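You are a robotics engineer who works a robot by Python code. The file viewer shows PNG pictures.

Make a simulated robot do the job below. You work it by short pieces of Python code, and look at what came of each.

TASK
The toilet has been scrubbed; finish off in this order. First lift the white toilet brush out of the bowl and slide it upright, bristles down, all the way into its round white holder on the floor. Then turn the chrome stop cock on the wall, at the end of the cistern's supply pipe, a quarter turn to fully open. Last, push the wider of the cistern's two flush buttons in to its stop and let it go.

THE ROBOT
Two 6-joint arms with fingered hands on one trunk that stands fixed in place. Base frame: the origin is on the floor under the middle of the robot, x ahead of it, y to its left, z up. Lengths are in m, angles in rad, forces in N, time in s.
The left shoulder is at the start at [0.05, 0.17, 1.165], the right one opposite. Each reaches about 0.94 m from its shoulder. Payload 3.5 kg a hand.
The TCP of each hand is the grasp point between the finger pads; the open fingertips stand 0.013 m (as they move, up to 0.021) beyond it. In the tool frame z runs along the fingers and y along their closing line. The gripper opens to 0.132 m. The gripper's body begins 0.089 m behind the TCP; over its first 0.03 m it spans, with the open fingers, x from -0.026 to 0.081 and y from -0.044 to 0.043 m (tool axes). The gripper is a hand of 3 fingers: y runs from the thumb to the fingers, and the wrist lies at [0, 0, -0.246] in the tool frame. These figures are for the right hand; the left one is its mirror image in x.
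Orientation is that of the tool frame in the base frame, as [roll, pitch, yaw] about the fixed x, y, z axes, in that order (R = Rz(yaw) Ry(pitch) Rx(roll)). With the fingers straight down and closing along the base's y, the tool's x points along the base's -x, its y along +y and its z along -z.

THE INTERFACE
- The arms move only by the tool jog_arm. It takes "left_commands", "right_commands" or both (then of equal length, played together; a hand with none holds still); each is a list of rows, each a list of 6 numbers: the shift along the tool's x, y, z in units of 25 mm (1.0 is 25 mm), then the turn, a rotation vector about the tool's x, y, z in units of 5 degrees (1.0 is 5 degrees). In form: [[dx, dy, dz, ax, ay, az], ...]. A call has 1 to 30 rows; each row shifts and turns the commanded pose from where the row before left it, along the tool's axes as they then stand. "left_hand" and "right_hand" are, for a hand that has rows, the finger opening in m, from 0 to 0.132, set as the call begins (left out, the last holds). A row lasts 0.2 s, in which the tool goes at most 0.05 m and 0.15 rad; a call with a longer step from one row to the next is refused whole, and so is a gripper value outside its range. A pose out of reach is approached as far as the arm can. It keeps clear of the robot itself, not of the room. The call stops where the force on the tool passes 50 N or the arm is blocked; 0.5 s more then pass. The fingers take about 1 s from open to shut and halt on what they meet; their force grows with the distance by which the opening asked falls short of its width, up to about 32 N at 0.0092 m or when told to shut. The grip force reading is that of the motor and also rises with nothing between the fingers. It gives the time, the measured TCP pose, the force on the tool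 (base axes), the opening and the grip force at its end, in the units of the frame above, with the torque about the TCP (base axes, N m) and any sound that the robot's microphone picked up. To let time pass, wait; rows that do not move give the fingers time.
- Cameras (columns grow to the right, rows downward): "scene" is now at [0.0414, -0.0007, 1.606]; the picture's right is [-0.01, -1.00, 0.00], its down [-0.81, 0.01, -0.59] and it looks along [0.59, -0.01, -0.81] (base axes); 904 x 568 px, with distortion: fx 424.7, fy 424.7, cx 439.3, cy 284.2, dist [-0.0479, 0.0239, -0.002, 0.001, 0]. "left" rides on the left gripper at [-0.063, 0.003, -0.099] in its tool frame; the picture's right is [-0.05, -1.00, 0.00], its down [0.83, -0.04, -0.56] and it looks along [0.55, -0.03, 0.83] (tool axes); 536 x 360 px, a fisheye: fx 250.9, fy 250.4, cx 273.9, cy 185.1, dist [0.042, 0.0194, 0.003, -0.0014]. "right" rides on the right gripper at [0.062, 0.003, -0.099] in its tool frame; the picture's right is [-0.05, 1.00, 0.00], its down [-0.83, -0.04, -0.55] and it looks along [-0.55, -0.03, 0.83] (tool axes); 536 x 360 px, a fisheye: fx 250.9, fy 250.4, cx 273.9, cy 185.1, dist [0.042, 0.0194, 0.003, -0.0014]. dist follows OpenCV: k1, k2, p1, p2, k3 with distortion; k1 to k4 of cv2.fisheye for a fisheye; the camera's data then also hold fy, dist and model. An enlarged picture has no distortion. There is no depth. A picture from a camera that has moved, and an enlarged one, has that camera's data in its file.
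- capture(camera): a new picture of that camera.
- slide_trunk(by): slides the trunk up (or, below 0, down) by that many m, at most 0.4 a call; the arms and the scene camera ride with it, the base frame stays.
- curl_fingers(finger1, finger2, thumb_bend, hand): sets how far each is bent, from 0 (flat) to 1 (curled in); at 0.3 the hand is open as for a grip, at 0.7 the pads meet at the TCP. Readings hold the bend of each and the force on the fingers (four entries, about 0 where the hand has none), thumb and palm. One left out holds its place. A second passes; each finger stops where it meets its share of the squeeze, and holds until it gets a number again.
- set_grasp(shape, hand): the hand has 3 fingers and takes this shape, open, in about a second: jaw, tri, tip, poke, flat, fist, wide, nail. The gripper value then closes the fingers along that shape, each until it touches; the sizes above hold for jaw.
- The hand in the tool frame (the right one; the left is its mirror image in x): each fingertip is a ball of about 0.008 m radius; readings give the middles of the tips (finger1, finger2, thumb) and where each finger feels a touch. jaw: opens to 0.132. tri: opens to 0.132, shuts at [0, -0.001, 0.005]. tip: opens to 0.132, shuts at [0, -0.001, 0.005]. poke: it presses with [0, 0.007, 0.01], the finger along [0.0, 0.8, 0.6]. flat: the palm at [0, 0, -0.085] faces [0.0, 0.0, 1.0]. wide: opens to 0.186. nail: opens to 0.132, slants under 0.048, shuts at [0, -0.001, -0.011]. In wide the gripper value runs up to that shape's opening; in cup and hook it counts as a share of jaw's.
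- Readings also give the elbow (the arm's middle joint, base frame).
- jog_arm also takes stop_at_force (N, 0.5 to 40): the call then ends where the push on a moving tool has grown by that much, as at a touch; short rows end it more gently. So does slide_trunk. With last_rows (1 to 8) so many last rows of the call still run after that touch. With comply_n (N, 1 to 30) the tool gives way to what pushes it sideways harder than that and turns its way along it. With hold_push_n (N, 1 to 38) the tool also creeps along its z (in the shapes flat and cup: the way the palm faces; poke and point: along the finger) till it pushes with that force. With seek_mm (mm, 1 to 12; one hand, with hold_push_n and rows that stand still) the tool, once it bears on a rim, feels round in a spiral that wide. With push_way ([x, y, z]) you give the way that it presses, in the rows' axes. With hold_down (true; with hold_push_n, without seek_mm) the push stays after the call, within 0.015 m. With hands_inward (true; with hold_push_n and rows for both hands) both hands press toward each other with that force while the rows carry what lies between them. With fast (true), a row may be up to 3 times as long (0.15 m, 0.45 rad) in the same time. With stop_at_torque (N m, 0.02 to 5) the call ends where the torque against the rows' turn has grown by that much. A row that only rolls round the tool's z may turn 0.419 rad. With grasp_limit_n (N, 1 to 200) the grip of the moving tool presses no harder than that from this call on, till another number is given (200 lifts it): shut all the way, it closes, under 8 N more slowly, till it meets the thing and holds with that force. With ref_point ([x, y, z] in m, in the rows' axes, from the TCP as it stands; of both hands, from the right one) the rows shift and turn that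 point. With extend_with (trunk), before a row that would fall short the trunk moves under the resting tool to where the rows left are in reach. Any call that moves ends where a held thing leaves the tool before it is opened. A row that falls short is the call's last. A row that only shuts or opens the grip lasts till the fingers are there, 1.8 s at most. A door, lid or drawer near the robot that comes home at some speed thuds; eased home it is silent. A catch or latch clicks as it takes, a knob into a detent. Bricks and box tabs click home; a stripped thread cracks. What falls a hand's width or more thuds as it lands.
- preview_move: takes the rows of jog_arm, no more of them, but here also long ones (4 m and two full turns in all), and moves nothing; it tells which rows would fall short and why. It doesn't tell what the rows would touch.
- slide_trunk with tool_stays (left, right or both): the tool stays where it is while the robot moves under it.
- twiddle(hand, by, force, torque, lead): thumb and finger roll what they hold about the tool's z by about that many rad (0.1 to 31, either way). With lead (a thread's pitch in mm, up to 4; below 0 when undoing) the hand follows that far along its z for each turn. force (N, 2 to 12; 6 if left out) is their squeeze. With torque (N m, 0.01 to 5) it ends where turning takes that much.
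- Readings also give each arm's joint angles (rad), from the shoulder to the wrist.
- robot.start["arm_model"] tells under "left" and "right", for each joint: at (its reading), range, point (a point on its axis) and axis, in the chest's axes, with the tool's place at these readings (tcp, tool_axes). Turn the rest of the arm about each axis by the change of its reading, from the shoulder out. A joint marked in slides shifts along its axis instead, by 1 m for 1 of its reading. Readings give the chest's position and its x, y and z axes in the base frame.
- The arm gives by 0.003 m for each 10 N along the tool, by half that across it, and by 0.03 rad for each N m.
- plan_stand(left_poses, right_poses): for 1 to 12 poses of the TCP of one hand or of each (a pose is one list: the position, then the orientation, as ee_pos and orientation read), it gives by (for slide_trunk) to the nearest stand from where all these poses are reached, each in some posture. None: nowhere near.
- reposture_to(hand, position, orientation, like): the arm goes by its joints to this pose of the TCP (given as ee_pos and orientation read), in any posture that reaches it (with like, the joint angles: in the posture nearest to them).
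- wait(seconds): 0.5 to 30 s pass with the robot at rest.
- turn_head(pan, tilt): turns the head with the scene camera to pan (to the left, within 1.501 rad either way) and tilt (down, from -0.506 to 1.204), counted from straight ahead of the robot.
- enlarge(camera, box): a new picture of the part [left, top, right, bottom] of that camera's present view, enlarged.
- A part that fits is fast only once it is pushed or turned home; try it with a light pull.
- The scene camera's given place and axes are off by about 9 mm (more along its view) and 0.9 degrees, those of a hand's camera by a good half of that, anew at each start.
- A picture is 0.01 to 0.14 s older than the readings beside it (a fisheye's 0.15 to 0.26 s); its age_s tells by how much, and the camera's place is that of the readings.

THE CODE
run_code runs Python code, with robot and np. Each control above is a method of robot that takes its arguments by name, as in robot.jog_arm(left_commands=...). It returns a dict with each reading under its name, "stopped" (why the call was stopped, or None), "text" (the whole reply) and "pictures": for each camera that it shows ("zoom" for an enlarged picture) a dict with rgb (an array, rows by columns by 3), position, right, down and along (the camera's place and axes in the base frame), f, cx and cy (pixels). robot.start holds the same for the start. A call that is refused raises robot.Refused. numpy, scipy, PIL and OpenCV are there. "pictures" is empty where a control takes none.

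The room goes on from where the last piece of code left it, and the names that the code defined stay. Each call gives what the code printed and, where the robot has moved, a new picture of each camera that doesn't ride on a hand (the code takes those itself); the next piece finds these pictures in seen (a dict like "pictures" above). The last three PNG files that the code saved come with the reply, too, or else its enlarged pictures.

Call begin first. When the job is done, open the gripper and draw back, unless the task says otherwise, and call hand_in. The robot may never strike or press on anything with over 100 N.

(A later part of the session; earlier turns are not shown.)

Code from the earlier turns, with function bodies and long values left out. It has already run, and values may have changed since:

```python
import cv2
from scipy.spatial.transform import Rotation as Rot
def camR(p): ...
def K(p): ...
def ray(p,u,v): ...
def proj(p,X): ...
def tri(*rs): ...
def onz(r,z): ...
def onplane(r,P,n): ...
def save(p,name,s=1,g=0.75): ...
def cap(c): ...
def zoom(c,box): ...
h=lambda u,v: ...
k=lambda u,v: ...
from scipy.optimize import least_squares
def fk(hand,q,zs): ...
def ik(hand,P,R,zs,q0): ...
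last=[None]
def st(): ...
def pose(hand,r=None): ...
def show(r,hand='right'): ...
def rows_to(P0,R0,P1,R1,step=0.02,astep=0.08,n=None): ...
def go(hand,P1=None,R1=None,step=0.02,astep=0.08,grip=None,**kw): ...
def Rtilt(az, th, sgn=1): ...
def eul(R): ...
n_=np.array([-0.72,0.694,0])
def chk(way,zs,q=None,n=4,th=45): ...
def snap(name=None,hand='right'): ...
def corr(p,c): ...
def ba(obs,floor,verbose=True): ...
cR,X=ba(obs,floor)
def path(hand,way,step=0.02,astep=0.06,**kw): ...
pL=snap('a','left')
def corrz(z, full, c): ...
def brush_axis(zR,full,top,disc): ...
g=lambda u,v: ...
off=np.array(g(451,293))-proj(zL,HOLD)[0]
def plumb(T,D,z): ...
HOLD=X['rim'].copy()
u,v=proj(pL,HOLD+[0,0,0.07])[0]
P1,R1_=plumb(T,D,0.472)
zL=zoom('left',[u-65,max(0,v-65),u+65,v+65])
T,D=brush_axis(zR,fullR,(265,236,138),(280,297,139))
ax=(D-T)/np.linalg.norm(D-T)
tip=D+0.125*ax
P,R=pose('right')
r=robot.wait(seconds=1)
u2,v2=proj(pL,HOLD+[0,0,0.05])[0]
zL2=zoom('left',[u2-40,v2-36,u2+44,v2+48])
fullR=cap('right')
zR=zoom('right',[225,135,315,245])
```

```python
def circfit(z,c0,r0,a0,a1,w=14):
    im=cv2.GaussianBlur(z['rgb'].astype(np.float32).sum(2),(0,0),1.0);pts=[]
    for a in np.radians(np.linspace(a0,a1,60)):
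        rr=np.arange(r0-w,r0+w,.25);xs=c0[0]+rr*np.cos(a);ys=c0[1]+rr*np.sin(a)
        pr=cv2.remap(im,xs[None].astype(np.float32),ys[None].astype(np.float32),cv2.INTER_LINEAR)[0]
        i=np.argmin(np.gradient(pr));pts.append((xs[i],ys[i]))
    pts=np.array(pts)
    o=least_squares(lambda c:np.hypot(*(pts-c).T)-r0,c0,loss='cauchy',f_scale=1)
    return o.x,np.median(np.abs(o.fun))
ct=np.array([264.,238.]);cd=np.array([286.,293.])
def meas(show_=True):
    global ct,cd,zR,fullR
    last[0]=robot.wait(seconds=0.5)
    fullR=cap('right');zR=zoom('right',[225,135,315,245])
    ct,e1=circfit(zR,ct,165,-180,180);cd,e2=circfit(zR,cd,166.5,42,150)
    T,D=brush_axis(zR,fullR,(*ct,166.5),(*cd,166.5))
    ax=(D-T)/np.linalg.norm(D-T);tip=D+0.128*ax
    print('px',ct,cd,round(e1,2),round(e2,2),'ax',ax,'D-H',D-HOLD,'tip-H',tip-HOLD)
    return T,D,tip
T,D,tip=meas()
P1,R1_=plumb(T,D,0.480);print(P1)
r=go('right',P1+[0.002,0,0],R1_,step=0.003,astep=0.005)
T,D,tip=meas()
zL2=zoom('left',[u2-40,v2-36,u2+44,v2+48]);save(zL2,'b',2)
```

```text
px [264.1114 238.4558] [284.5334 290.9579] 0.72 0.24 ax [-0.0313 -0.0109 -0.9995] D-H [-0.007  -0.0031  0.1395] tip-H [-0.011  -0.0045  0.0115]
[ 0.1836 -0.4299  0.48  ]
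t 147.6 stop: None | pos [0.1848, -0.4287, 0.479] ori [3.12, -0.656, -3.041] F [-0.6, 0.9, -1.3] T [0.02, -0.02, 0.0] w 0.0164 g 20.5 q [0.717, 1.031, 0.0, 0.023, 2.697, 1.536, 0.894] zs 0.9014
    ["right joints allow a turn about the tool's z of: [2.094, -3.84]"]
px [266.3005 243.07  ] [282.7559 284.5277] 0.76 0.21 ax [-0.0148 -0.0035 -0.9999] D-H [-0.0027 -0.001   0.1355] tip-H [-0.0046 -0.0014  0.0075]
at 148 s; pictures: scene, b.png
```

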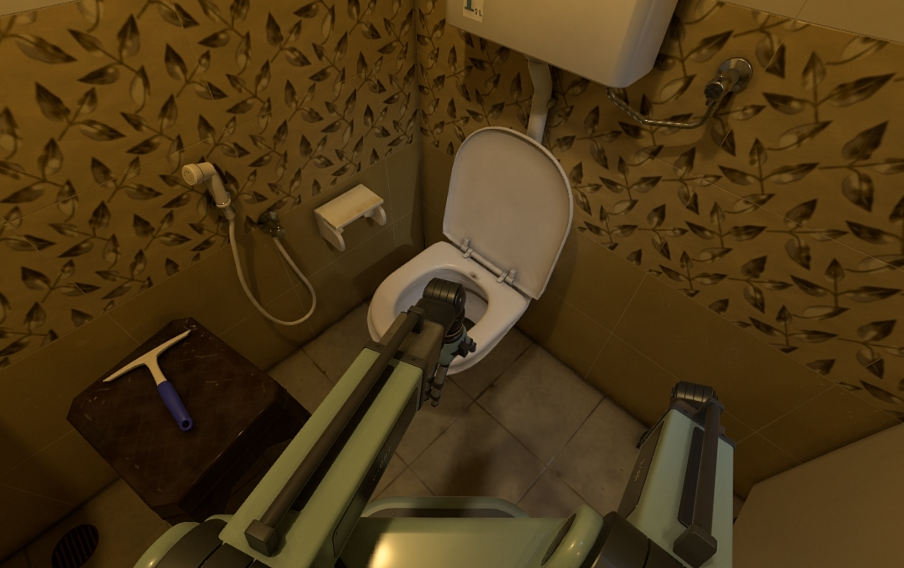

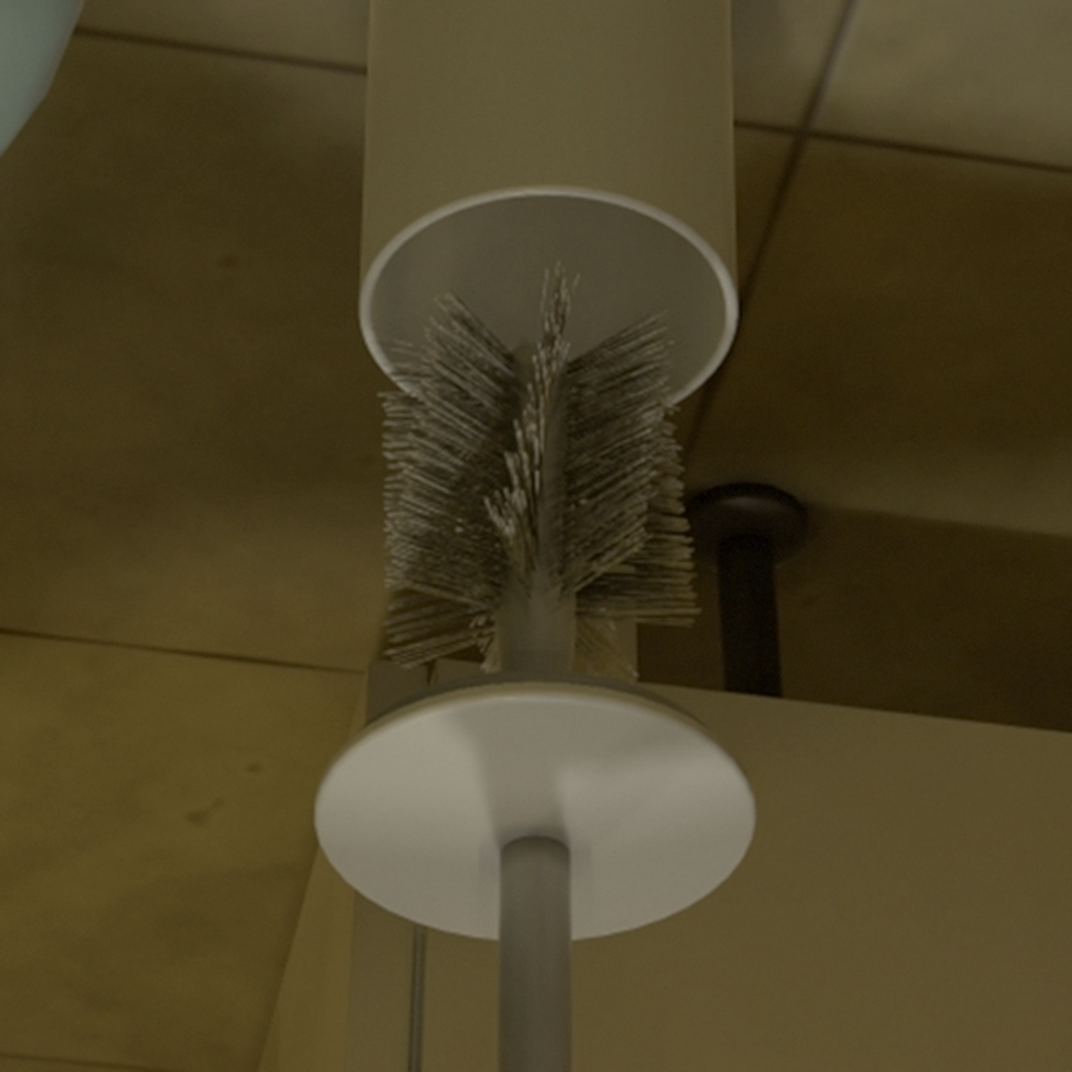

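```python
P,R=pose('right')
r=go('right',P+[0.0058,0.0008,0],R,step=0.003)
T,D,tip=meas()
P,R=pose('right')
if np.linalg.norm((tip-HOLD)[:2])<0.004:
    r=go('right',P+[0,0,-0.04],R,step=0.004,stop_at_force=4)
    r=robot.wait(seconds=1);show(r)
    T,D,tip=meas()
zL2=zoom('left',[u2-40,v2-56,u2+44,v2+28]);save(zL2,'b',2)
```

```text
t 148.8 stop: None | pos [0.1903, -0.4291, 0.4782] ori [3.12, -0.656, -3.041] F [1.2, 0.1, -1.5] T [0.0, -0.02, 0.01] w 0.0164 g 19.9 q [0.71, 1.035, 0.0, 0.026, 2.702, 1.543, 0.899] zs 0.9014
    ["right joints allow a turn about the tool's z of: [2.094, -3.84]"]
px [266.3437 241.5841] [282.5214 286.801 ] 0.83 0.24 ax [-0.0112 -0.004  -0.9999] D-H [0.0041 0.001  0.1363] tip-H [0.0027 0.0004 0.0083]
t 151.9 stop: None | pos [0.1921, -0.4297, 0.4398] ori [3.12, -0.656, -3.041] F [0.4, 0.5, -1.5] T [0.0, 0.01, 0.01] w 0.0164 g 20.5 q [0.71, 0.963, 0.0, 0.047, 2.698, 1.478, 0.929] zs 0.9014
    ["right joints allow a turn about the tool's z of: [2.094, -3.84]"]
t 152.9 stop: None | pos [0.1921, -0.4297, 0.4399] ori [3.12, -0.656, -3.041] F [0.2, -0.4, -1.1] T [0.01, 0.0, 0.0] w 0.0164 g 19.8 q [0.71, 0.963, 0.0, 0.047, 2.7, 1.478, 0.929] zs 0.9014
px [266.6    244.0761] [282.279  283.8035] 0.84 0.16 ax [-0.0144 -0.0039 -0.9999] D-H [ 0.0025 -0.0007  0.0959] tip-H [ 0.0006 -0.0012 -0.0321]
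at 153 s; pictures: scene, b.png
```

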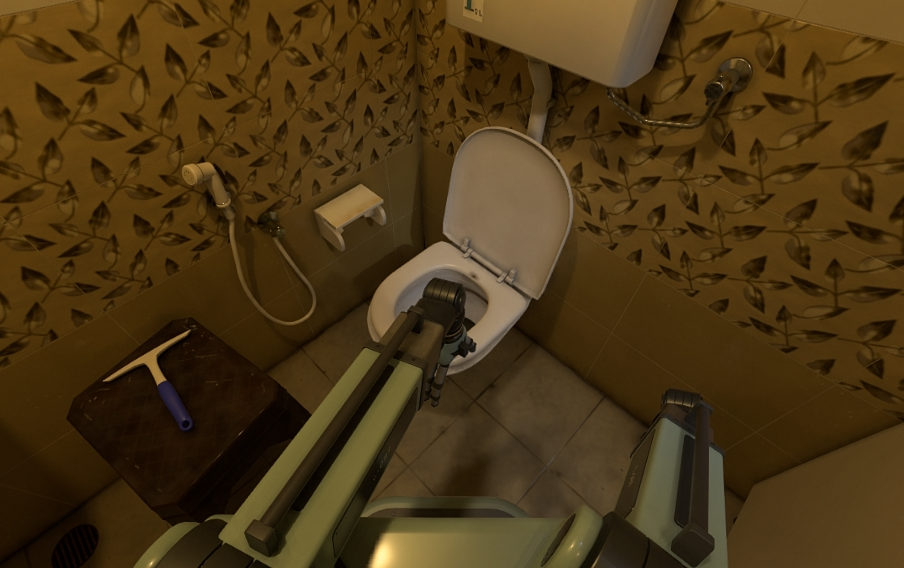

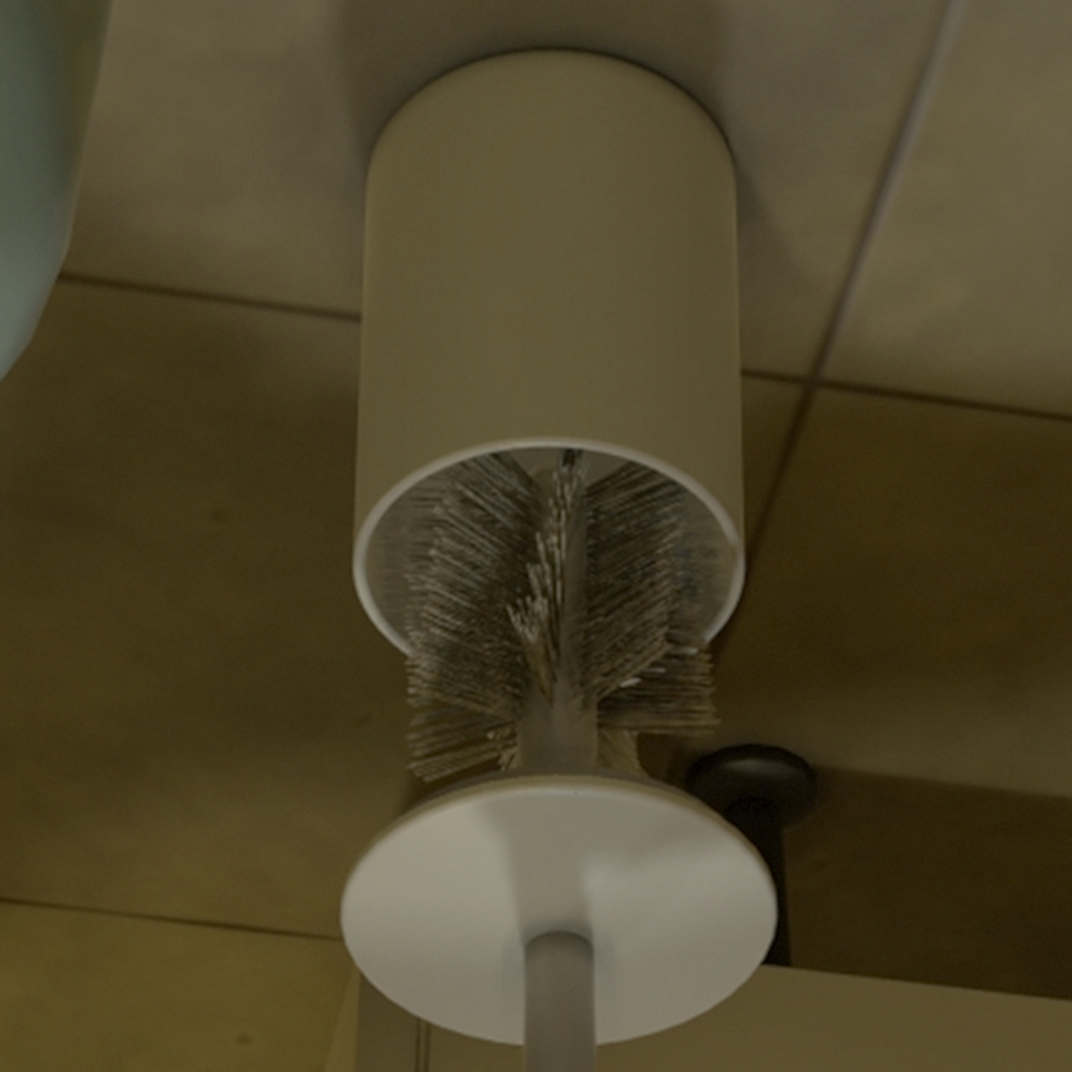

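```python
P,R=pose('right')
r=go('right',P+[-0.002,0.0005,-0.06],R,step=0.004,stop_at_force=4)
T,D,tip=meas()
if not r['stopped']:
    P,R=pose('right');e=(HOLD-D);e[2]=0
    r=go('right',P+e*0.7+[0,0,-0.015],R,step=0.003,stop_at_force=4)
    T,D,tip=meas()
    if not r['stopped']:
        P,R=pose('right')
        r=go('right',P+[0,0,-0.028],R,step=0.002,stop_at_force=4)
        T,D,tip=meas()
r=robot.wait(seconds=1);show(r)
zL2=zoom('left',[u2-40,v2-56,u2+44,v2+28]);save(zL2,'b',2)
```

```text
t 157.1 stop: None | pos [0.1887, -0.4272, 0.3811] ori [3.12, -0.656, -3.041] F [0.7, 1.1, -1.6] T [0.03, -0.02, 0.02] w 0.0168 g 19.9 q [0.707, 0.864, 0.0, 0.082, 2.695, 1.389, 0.974] zs 0.9014
    ["right joints allow a turn about the tool's z of: [1.92, -3.84]"]
px [265.9638 242.9931] [282.5312 286.688 ] 0.77 0.21 ax [-0.0118 -0.0047 -0.9999] D-H [0.0033 0.0011 0.0373] tip-H [ 0.0017  0.0005 -0.0907]
t 159.4 stop: None | pos [0.1878, -0.4295, 0.3655] ori [3.12, -0.656, -3.041] F [-0.9, 0.6, -0.6] T [0.0, 0.01, -0.03] w 0.0168 g 19.8 q [0.712, 0.841, 0.0, 0.091, 2.69, 1.368, 0.981] zs 0.9014
    ["right joints allow a turn about the tool's z of: [1.92, -3.84]"]
px [266.2167 243.7693] [282.3611 285.9737] 0.72 0.2 ax [-0.0143 -0.0051 -0.9999] D-H [0.0012 0.0009 0.0216] tip-H [-0.0007  0.0003 -0.1064]
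t 162.6 stop: stopped in row 11 (right hand): the force on the tool changed by as much as was asked; the commanded pose now lies on the row's line, as far along as the tool got | pos [0.1873, -0.4302, 0.3524] ori [3.12, -0.656, -3.041] F [-0.1, -0.8, 0.2] T [0.01, -0.03, 0.02] w 0.0174 g 20.7 q [0.716, 0.82, 0.0, 0.099, 2.686, 1.347, 0.988] zs 0.9014
    ["right joints allow a turn about the tool's z of: [1.92, -3.84]", "stopped in row 11 (right hand): the force on the tool changed by as much as was asked; the commanded pose now lies on the row's line, as far along as the tool got"]
px [262.6904 247.067 ] [281.5027 287.2973] 0.99 0.51 ax [-0.0124 -0.0034 -0.9999] D-H [0.0007 0.0005 0.0082] tip-H [-0.0009  0.0001 -0.1198]
t 164.1 stop: None | pos [0.1868, -0.4281, 0.3521] ori [3.12, -0.656, -3.041] F [1.2, -0.2, -0.7] T [0.0, 0.01, -0.01] w 0.0172 g 20.1 q [0.714, 0.82, 0.0, 0.099, 2.688, 1.347, 0.99] zs 0.9014
at 164 s; pictures: scene, b.png
```

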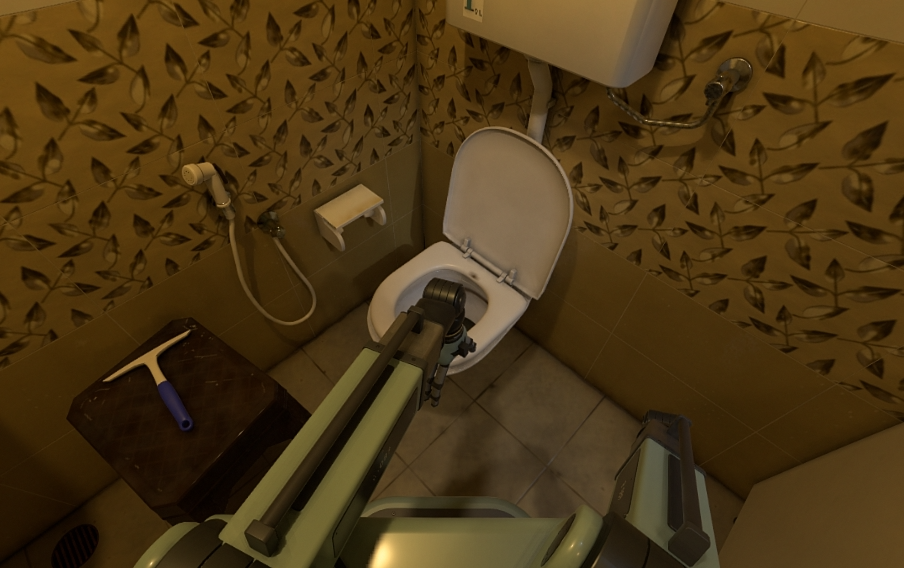

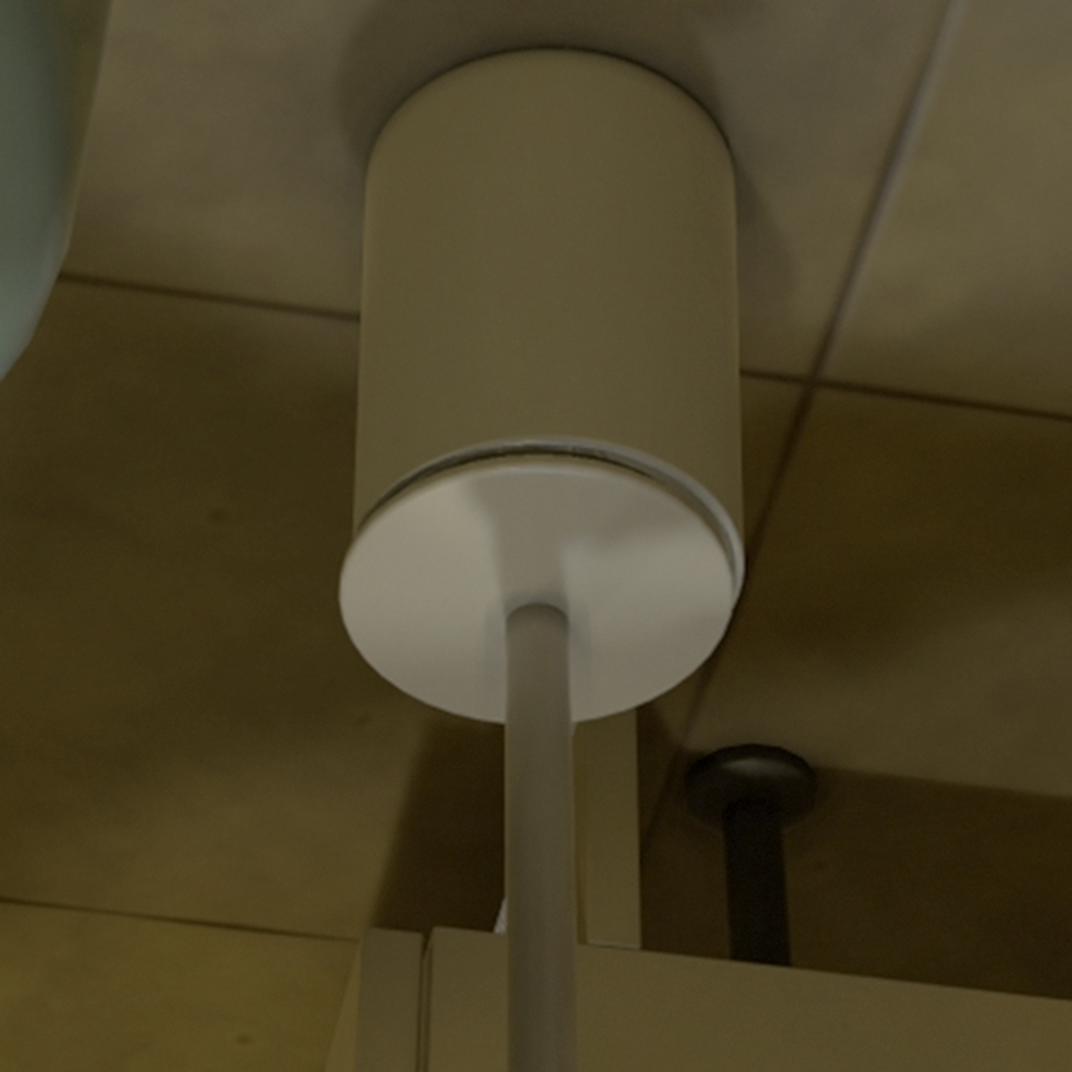

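```python
P,R=pose('right')
r=go('right',P+[0.0012,-0.002,0.0005],R,step=0.001)
P,R=pose('right')
r=go('right',P+[0,0,-0.008],R,step=0.001,stop_at_force=4)
r=robot.wait(seconds=1);show(r)
zL2=zoom('left',[u2-40,v2-56,u2+44,v2+28]);save(zL2,'a',2)
r=robot.jog_arm(right_commands=[[0]*6]*4,right_hand=0.035);show(r)
r=robot.jog_arm(right_commands=[[0]*6]*4,right_hand=0.07);show(r)
zL2=zoom('left',[u2-40,v2-56,u2+44,v2+28]);save(zL2,'b',2)
snap('c')
```

```text
t 165.1 stop: None | pos [0.1884, -0.4296, 0.3517] ori [3.117, -0.657, -3.043] F [0.5, -1.2, 0.1] T [0.04, 0.0, -0.05] w 0.0171 g 19.7 q [0.714, 0.822, 0.0, 0.103, 2.688, 1.351, 0.988] zs 0.9015
    ["right joints allow a turn about the tool's z of: [1.92, -3.84]"]
t 166.4 stop: stopped in row 4 (right hand): the force on the tool changed by as much as was asked; the commanded pose now lies on the row's line, as far along as the tool got | pos [0.1893, -0.4306, 0.3502] ori [3.118, -0.657, -3.041] F [-0.7, -0.1, 1.2] T [0.05, 0.0, -0.01] w 0.0172 g 20.2 q [0.716, 0.822, 0.0, 0.103, 2.688, 1.351, 0.986] zs 0.9014
    ["right joints allow a turn about the tool's z of: [1.92, -3.84]", "stopped in row 4 (right hand): the force on the tool changed by as much as was asked; the commanded pose now lies on the row's line, as far along as the tool got"]
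t 167.4 stop: None | pos [0.1883, -0.4308, 0.3513] ori [3.118, -0.657, -3.041] F [0.2, -0.8, -0.6] T [0.03, 0.02, 0.0] w 0.0172 g 20.0 q [0.717, 0.822, 0.0, 0.103, 2.686, 1.349, 0.984] zs 0.9014
t 169.0 stop: None | pos [0.1884, -0.4309, 0.3513] ori [3.119, -0.657, -3.041] F [-0.6, -0.5, 0.8] T [-0.01, 0.0, 0.02] w 0.0359 g 0.1 q [0.717, 0.822, 0.0, 0.101, 2.686, 1.349, 0.986] zs 0.9014
    ["right joints allow a turn about the tool's z of: [1.92, -3.84]"]
t 170.4 stop: None | pos [0.1884, -0.4309, 0.3513] ori [3.119, -0.657, -3.041] F [0.9, 0.4, -1.0] T [0.06, -0.04, 0.0] w 0.0689 g 0.0 q [0.717, 0.822, 0.0, 0.101, 2.686, 1.349, 0.986] zs 0.9014
    ["right joints allow a turn about the tool's z of: [1.92, -3.84]"]
at 171 s; pictures: scene, a.png, b.png, c.png
```

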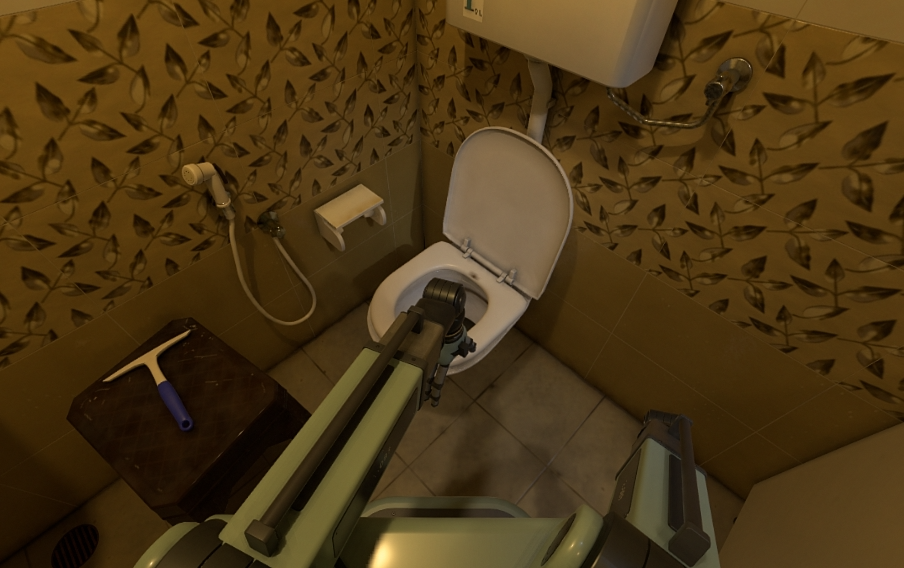

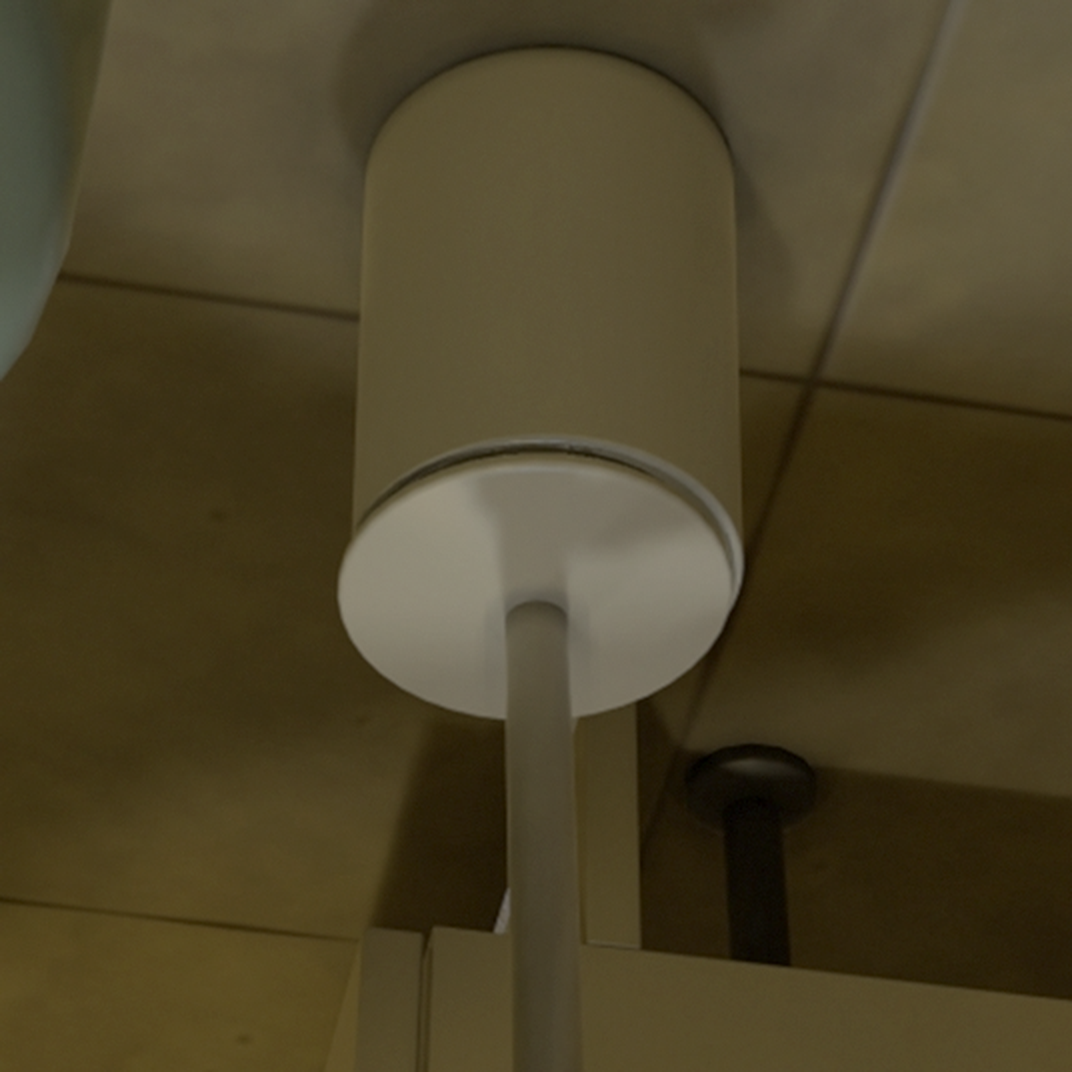

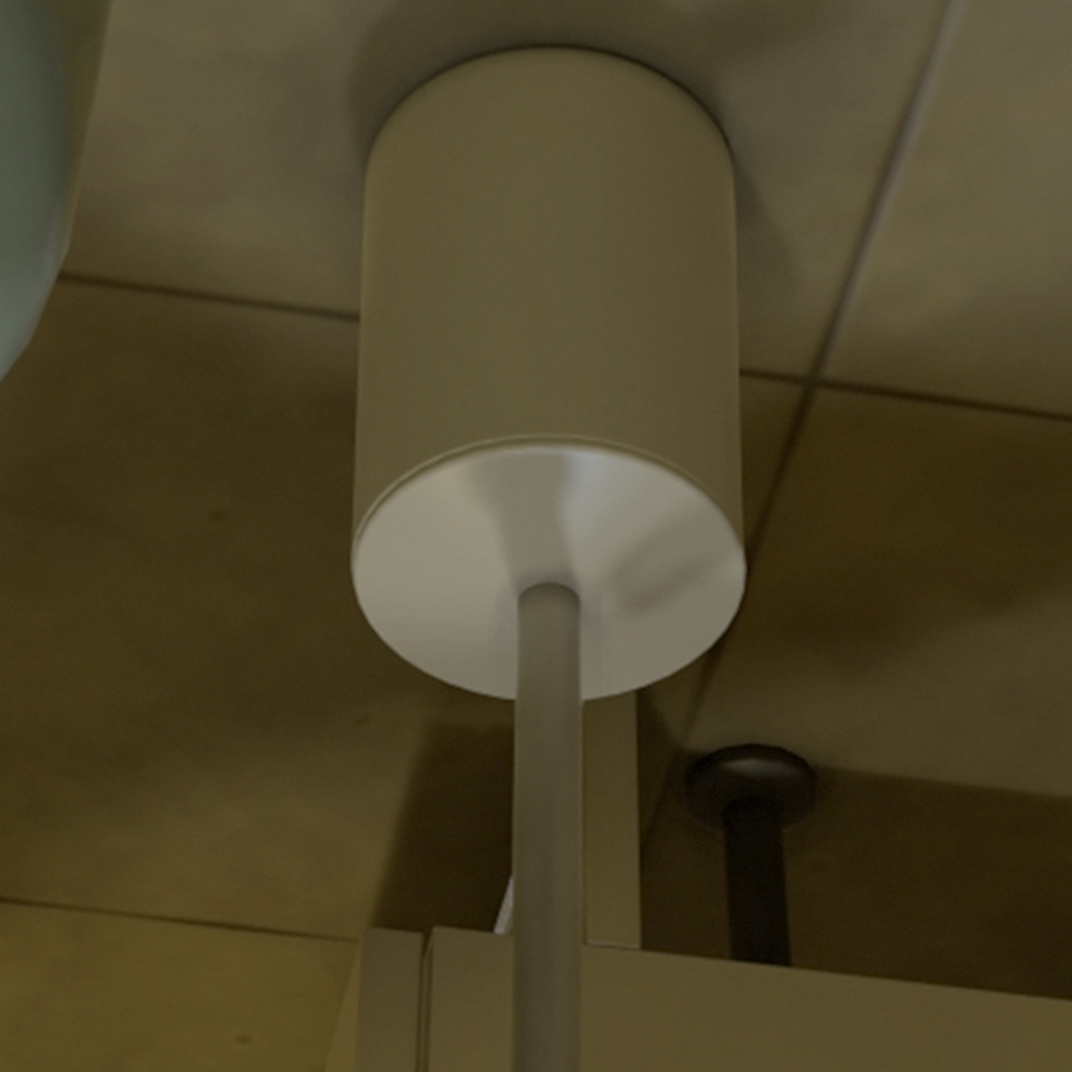

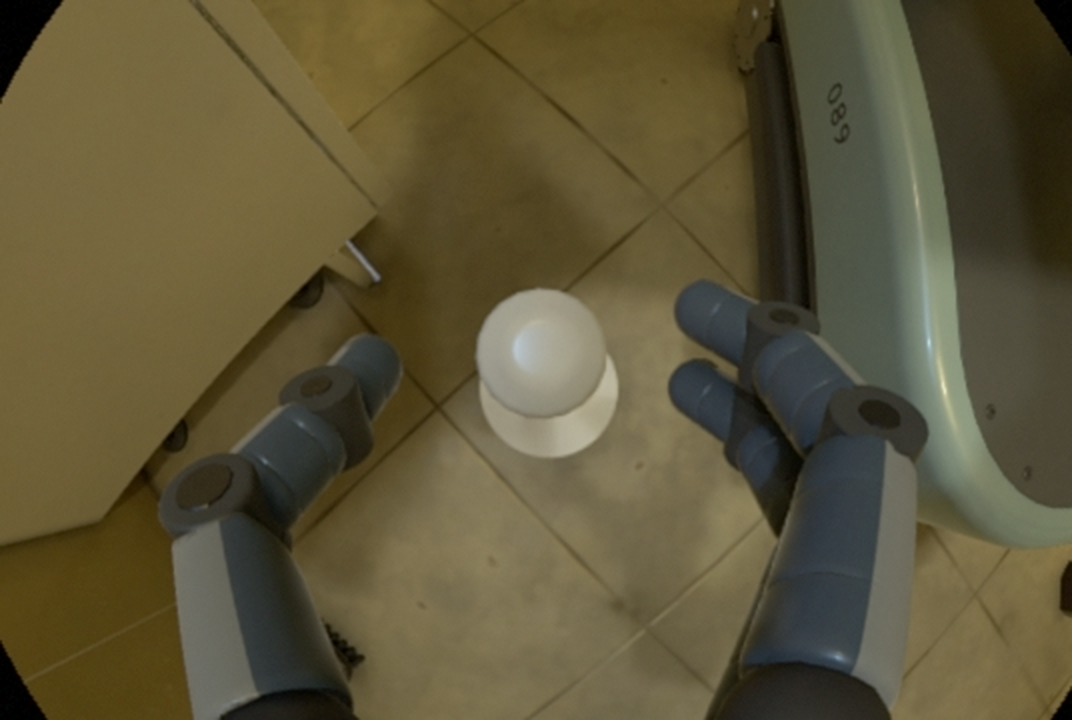

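```python
P,R=pose('right')
r=go('right',P+[0.05,0,0.10],R,step=0.012)
r=path('right',[([.30,-.435,.58],Rtilt(-150,45))],step=0.02)
pB=snap('a')
zB=zoom('left',[u2-70,v2-60,u2+70,min(360,v2+110)]);save(zB,'b',1.5)
r=path('left',[([0.48,0.15,0.72],Rtilt(-145,0)),([0.46,0.32,0.80],Rtilt(-165,0))],step=0.025)
r=path('right',[([.42,-.43,.66],Rtilt(-125,45)),([.52,-.30,.74],Rtilt(-70,45))],step=0.025)
CK=np.array([0.686,-0.433,1.018])
def Rface(roll,pitch=0,yaw=0):
    # fingers into the wall; roll 0: camera on top; roll>0 turns clockwise as seen facing the wall
    return Rtilt(-44+yaw,90-pitch)@Rot.from_euler('z',roll,degrees=True).as_matrix()
for zs in [0.85,1.2]:
  for back in [0.1,0]:
    for roll in [90,0,-90]:
        print(zs,back,roll,*ik('right',CK+back*n_,Rface(roll),zs,[0,1.5,0,.05,1.5,.6,0]))
```

```text
t 173.4 stop: None | pos [0.2385, -0.4307, 0.4516] ori [3.119, -0.657, -3.041] F [0.8, -0.3, 0.1] T [0.02, -0.01, 0.01] w 0.0689 g 0.1 q [0.637, 1.026, 0.0, 0.073, 2.737, 1.56, 0.958] zs 0.9014
    ["right joints allow a turn about the tool's z of: [1.92, -3.84]"]
t 175.4 stop: None | pos [0.2995, -0.4367, 0.5792] ori [3.139, -0.777, -2.613] F [-0.6, 0.5, 0.5] T [-0.01, -0.05, -0.02] w 0.0689 g 0.0 q [0.421, 1.248, 0.0, 0.042, 2.527, 1.737, 0.675] zs 0.9014
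    ["right joints allow a turn about the tool's z of: [2.269, -3.665]"]
t 180.8 stop: None | pos [0.4604, 0.3213, 0.7978] ori [3.139, 0.005, -2.878] F [0.2, 0.9, 1.2] T [-0.03, -0.02, 0.01] w 0.1316 g 0.0 q [0.354, 1.89, 0.0, 0.038, -0.002, -1.885, 1.48] zs 0.9014
    ["left joints allow a turn about the tool's z of: [4.363, -1.396]"]
t 185.4 stop: None | pos [0.5034, -0.3226, 0.7275] ori [3.139, -0.791, -1.407] F [0.2, -0.6, 0.4] T [0.01, 0.05, 0.0] w 0.0689 g 0.1 q [-0.049, 1.567, 0.0, 0.005, 2.353, 1.489, -0.079] zs 0.9015
    ['right hand out of reach, approached as far as the arm can: row 22 (row 22: joint 3 at its end (1 is at the shoulder); short by 0.011 m and 0.07 rad)', "right joints allow a turn about the tool's z of: [2.967, -2.793]"]
0.85 0.1 90 [0.0583 1.9785 0.     0.0015 2.0035 0.8005 0.9851] 0.006
0.85 0.1 0 [ 0.0583  1.9785  0.      0.0015  2.0035  0.8005 -0.5857] 0.006
0.85 0.1 -90 [ 0.0582  1.9784  0.      0.0015  2.0034  0.8005 -2.1564] 0.006
0.85 0 90 [0.198  1.9141 0.     0.0764 2.0547 0.6555 0.9853] 0.305
0.85 0 0 [ 0.198   1.9141  0.      0.0764  2.0547  0.6556 -0.5855] 0.305
0.85 0 -90 [ 0.1979  1.9141  0.      0.0764  2.0546  0.6556 -2.1562] 0.306
1.2 0.1 90 [0.0584 1.1294 0.     0.0078 1.1094 0.8147 2.1979] 0.031
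1.2 0.1 0 [0.0583 1.1294 0.     0.0078 1.1095 0.8148 0.627 ] 0.031
1.2 0.1 -90 [ 0.0583  1.1294  0.      0.0078  1.1095  0.8148 -0.9437] 0.031
1.2 0 90 [0.1981 1.1979 0.     0.0817 1.054  0.6694 2.1978] 0.327
1.2 0 0 [0.198  1.198  0.     0.0818 1.0542 0.6694 0.6269] 0.327
1.2 0 -90 [ 0.198   1.1979  0.      0.0818  1.0542  0.6694 -0.9439] 0.327
at 185 s; pictures: scene, a.png, b.png
```

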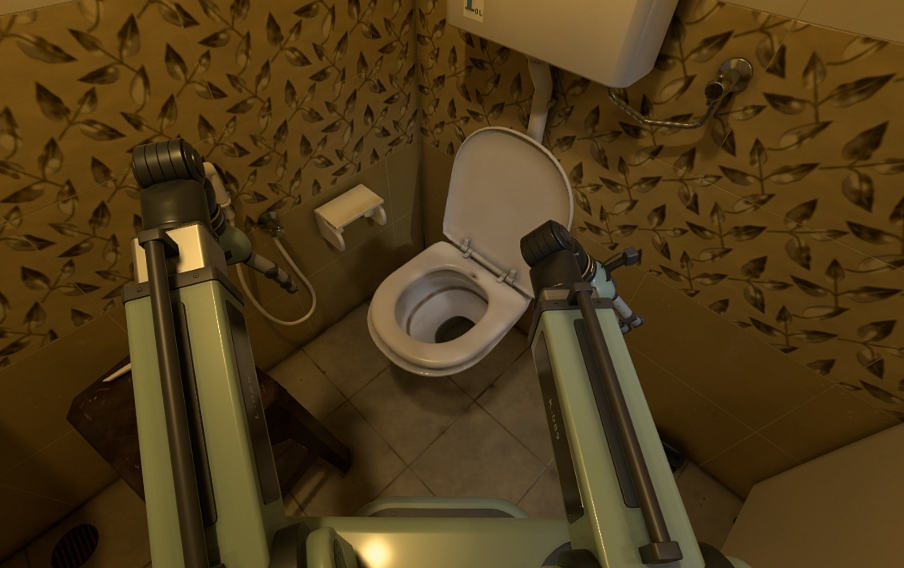

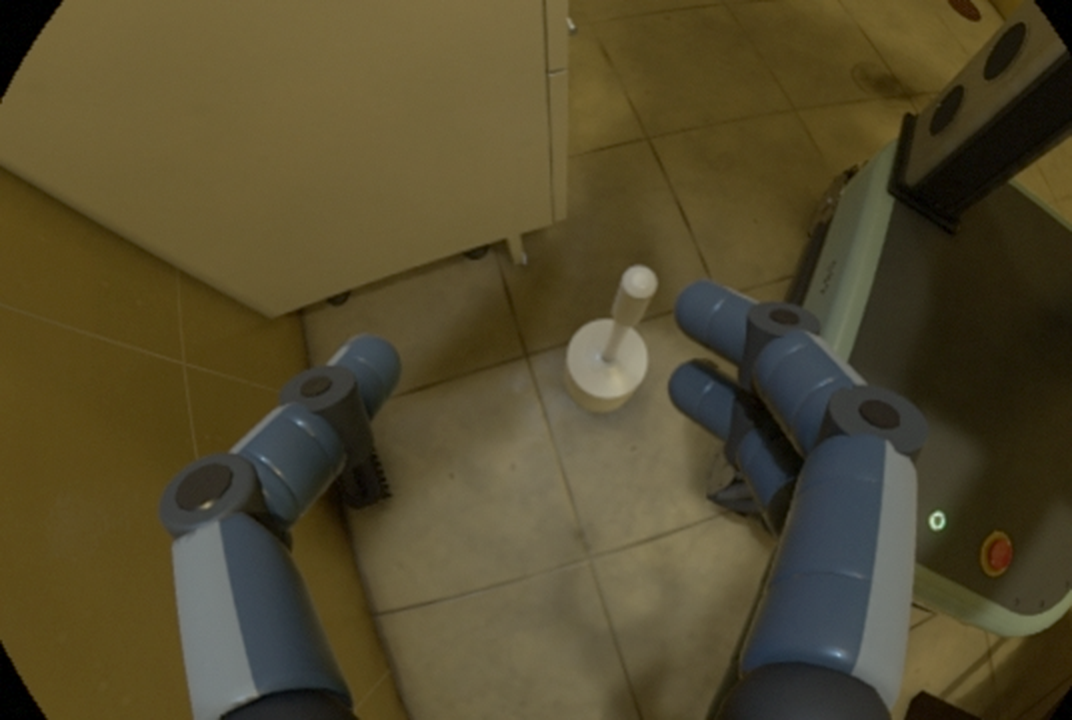

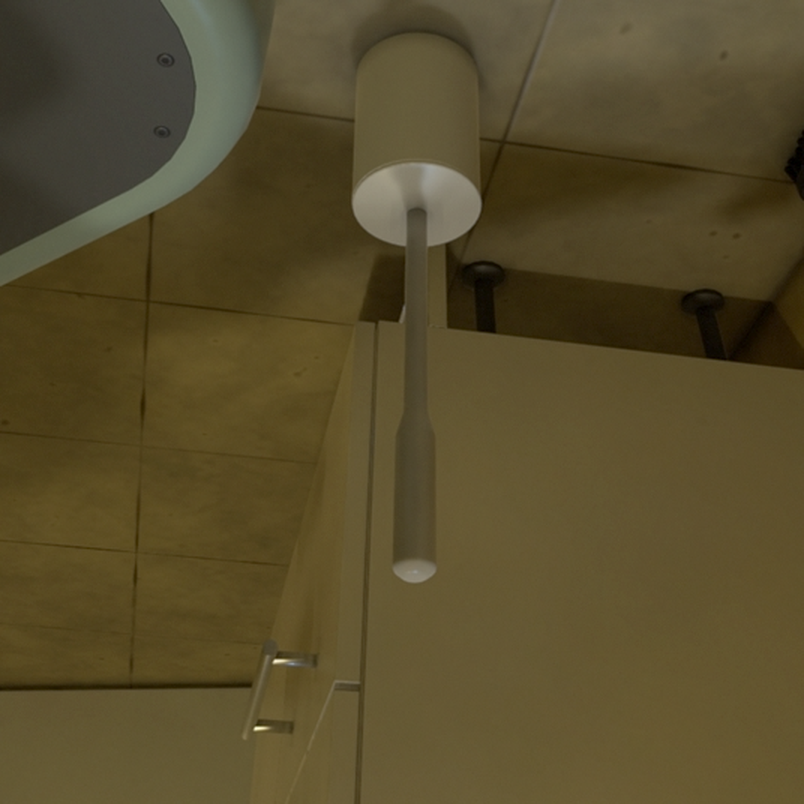

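```python
robot.turn_head(pan=-0.5,tilt=0.4)
Sd=cap('scene');u,v=proj(Sd,CK)[0]
Zd=zoom('scene',[u-70,v-45,u+70,v+45]);save(Zd,'a')
r=robot.slide_trunk(by=0.30);show(r)
robot.turn_head(pan=-0.5,tilt=0.7)
Se=cap('scene');u,v=proj(Se,CK)[0]
Ze=zoom('scene',[u-70,v-45,u+70,v+45]);save(Ze,'b')
```

```text
t 190.6 stop: None | pos [0.5017, -0.3217, 1.027] ori [3.139, -0.792, -1.406] F [0.4, -0.9, -0.2] T [0.01, -0.02, -0.01] w 0.0689 g 0.0 q [-0.049, 1.562, 0.0, 0.003, 2.353, 1.485, -0.075] zs 1.2038
at 192 s; pictures: scene, a.png, b.png
```

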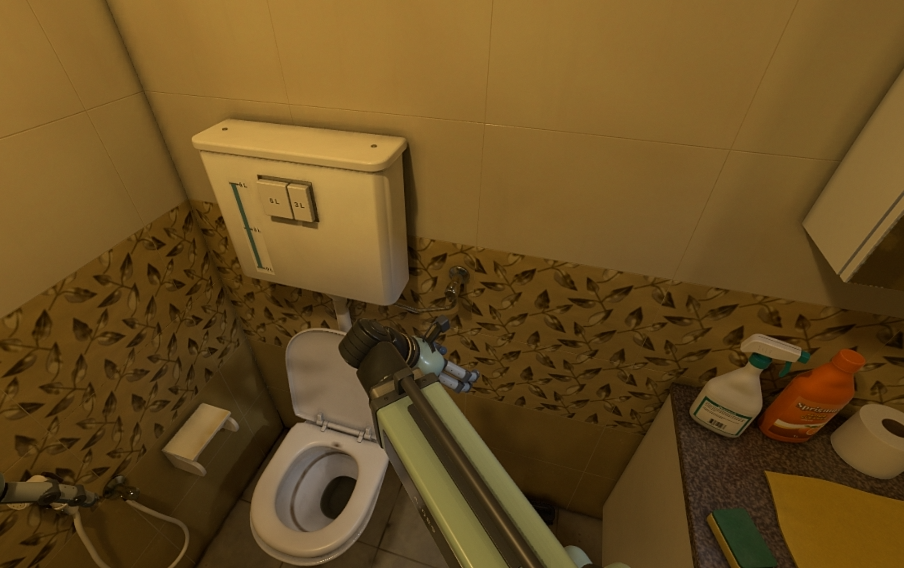

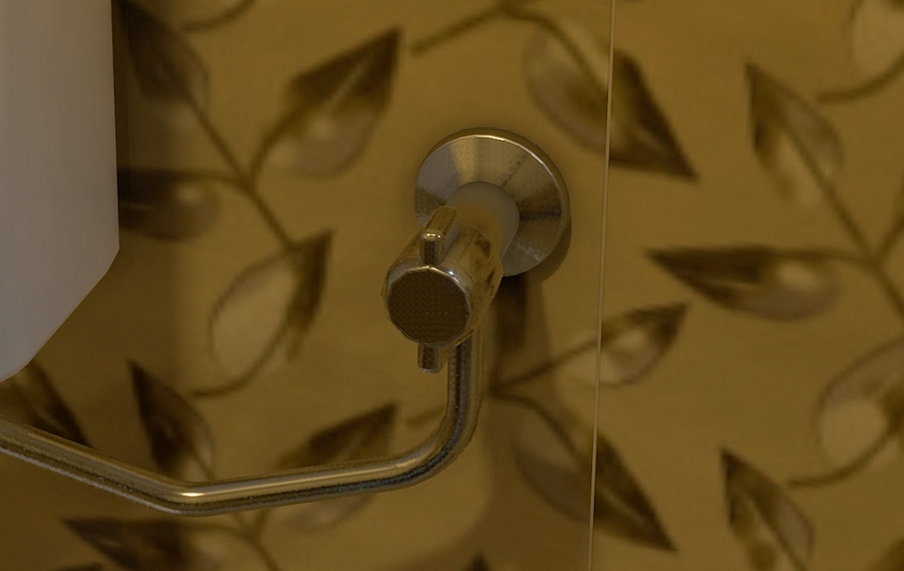

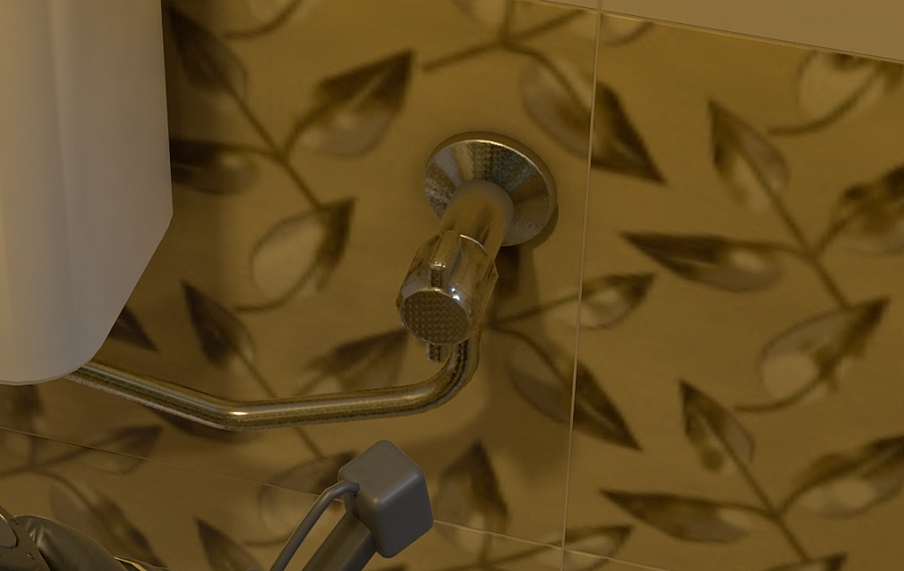

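```python
print('face',tri(ray(Zd,428,307),ray(Ze,435,317)),'rose',tri(ray(Zd,493,201),ray(Ze,491,189)))
print('wing top',tri(ray(Zd,429,236),ray(Ze,438,265)),'bot',tri(ray(Zd,428,372),ray(Ze,435,361)))
print('tile line',tri(ray(Zd,495,392),ray(Ze,492,327)))
Pm=np.array([.57,-.37,1.02]);Rm=Rtilt(-65,62)
print(ik('right',Pm,Rm,1.2038,last[0]['right_joint angles']))
r=path('right',[(Pm,Rm),(CK+0.09*n_,Rface(0))],step=0.015,astep=0.05)
c1=snap('a')
```

```text
face (array([ 0.6679, -0.4137,  1.0247]), [0.0004, 0.0004]) rose (array([ 0.7202, -0.4682,  1.0259]), [0.0003, 0.0003])
wing top (array([ 0.6701, -0.4154,  1.0469]), [0.0007, 0.0007]) bot (array([ 0.6693, -0.4148,  1.0016]), [0.0005, 0.0005])
tile line (array([ 0.7195, -0.4705,  0.9552]), [0.0004, 0.0004])
(array([ 0.0069,  1.4108,  0.    ,  0.013 ,  2.0389,  1.1057, -0.0653]), 0.052)
t 196.4 stop: None | pos [0.6219, -0.3719, 1.0179] ori [-2.534, -1.563, -1.374] F [0.0, 0.5, -0.6] T [0.0, -0.01, 0.03] w 0.069 g 0.0 q [0.079, 1.136, 0.0, 0.016, 1.105, 0.789, 0.63] zs 1.2037
    ["right joints allow a turn about the tool's z of: [2.269, -3.665]"]
at 197 s; pictures: scene, a.png
```

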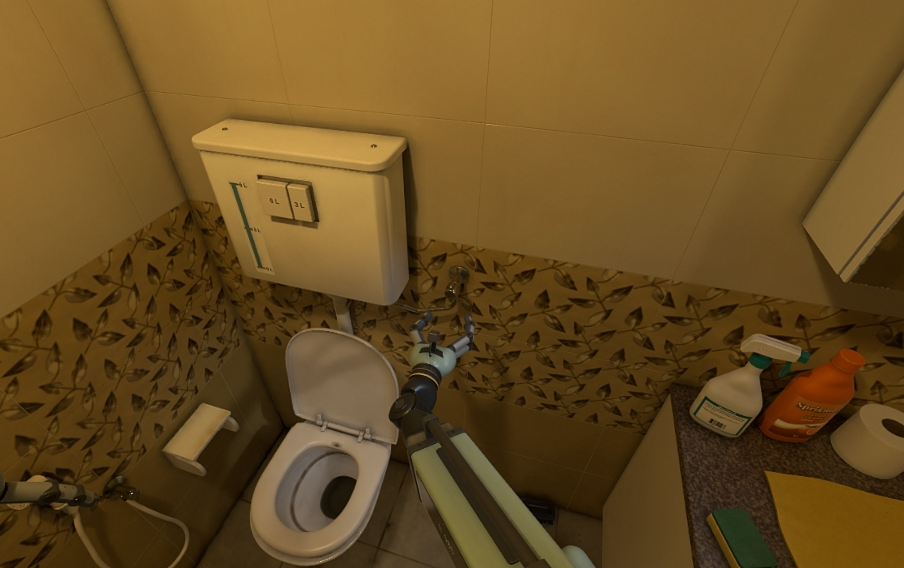

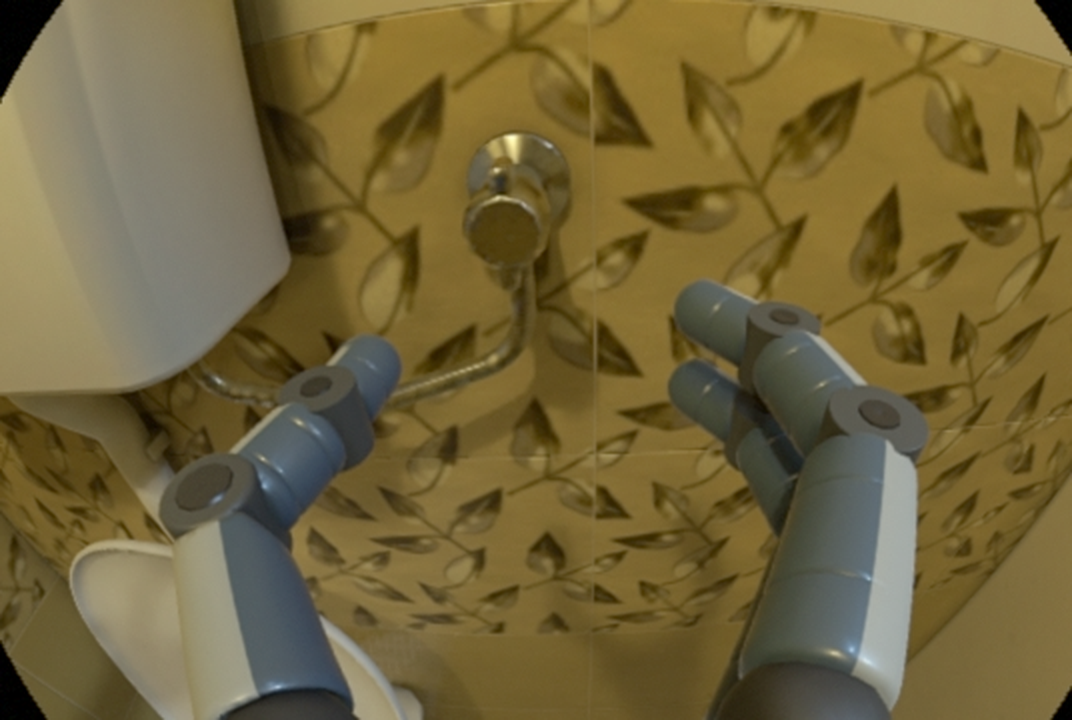

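```python
n_=np.array([-1,1,0])/2**.5;t_=np.array([1,1,0])/2**.5
def Rface(roll,pitch=0,yaw=0): return Rtilt(-45+yaw,90-pitch)@Rot.from_euler('z',roll,degrees=True).as_matrix()
def zoomat(cam,full,Xw,half=40,c=None):
    u,v=proj(full,Xw)[0];u=np.clip(u,half,536-half);v=np.clip(v,half,360-half)
    z=zoom(cam,[u-half,v-half,u+half,v+half]);return corrz(z,full,cR) if cam=='right' else z
CK=np.array([0.672,-0.418,1.022])
k1=zoomat('right',c1,CK);save(k1,'a',1.5)
r=go('right',CK+0.06*n_,Rface(90),step=0.01,astep=0.08)
c2=snap();k2=zoomat('right',c2,CK);save(k2,'b',1.5)
save(c2,'c',2)
```

```text
t 201.3 stop: None | pos [0.6306, -0.3748, 1.0216] ori [-1.567, -0.002, -2.357] F [-0.5, -0.6, 0.1] T [-0.04, -0.03, 0.0] w 0.069 g 0.0 q [0.075, 1.15, 0.0, 0.026, 1.124, 0.808, 2.173] zs 1.2037
    ["right joints allow a turn about the tool's z of: [0.698, -5.061]"]
at 202 s; pictures: scene, a.png, b.png, c.png
```

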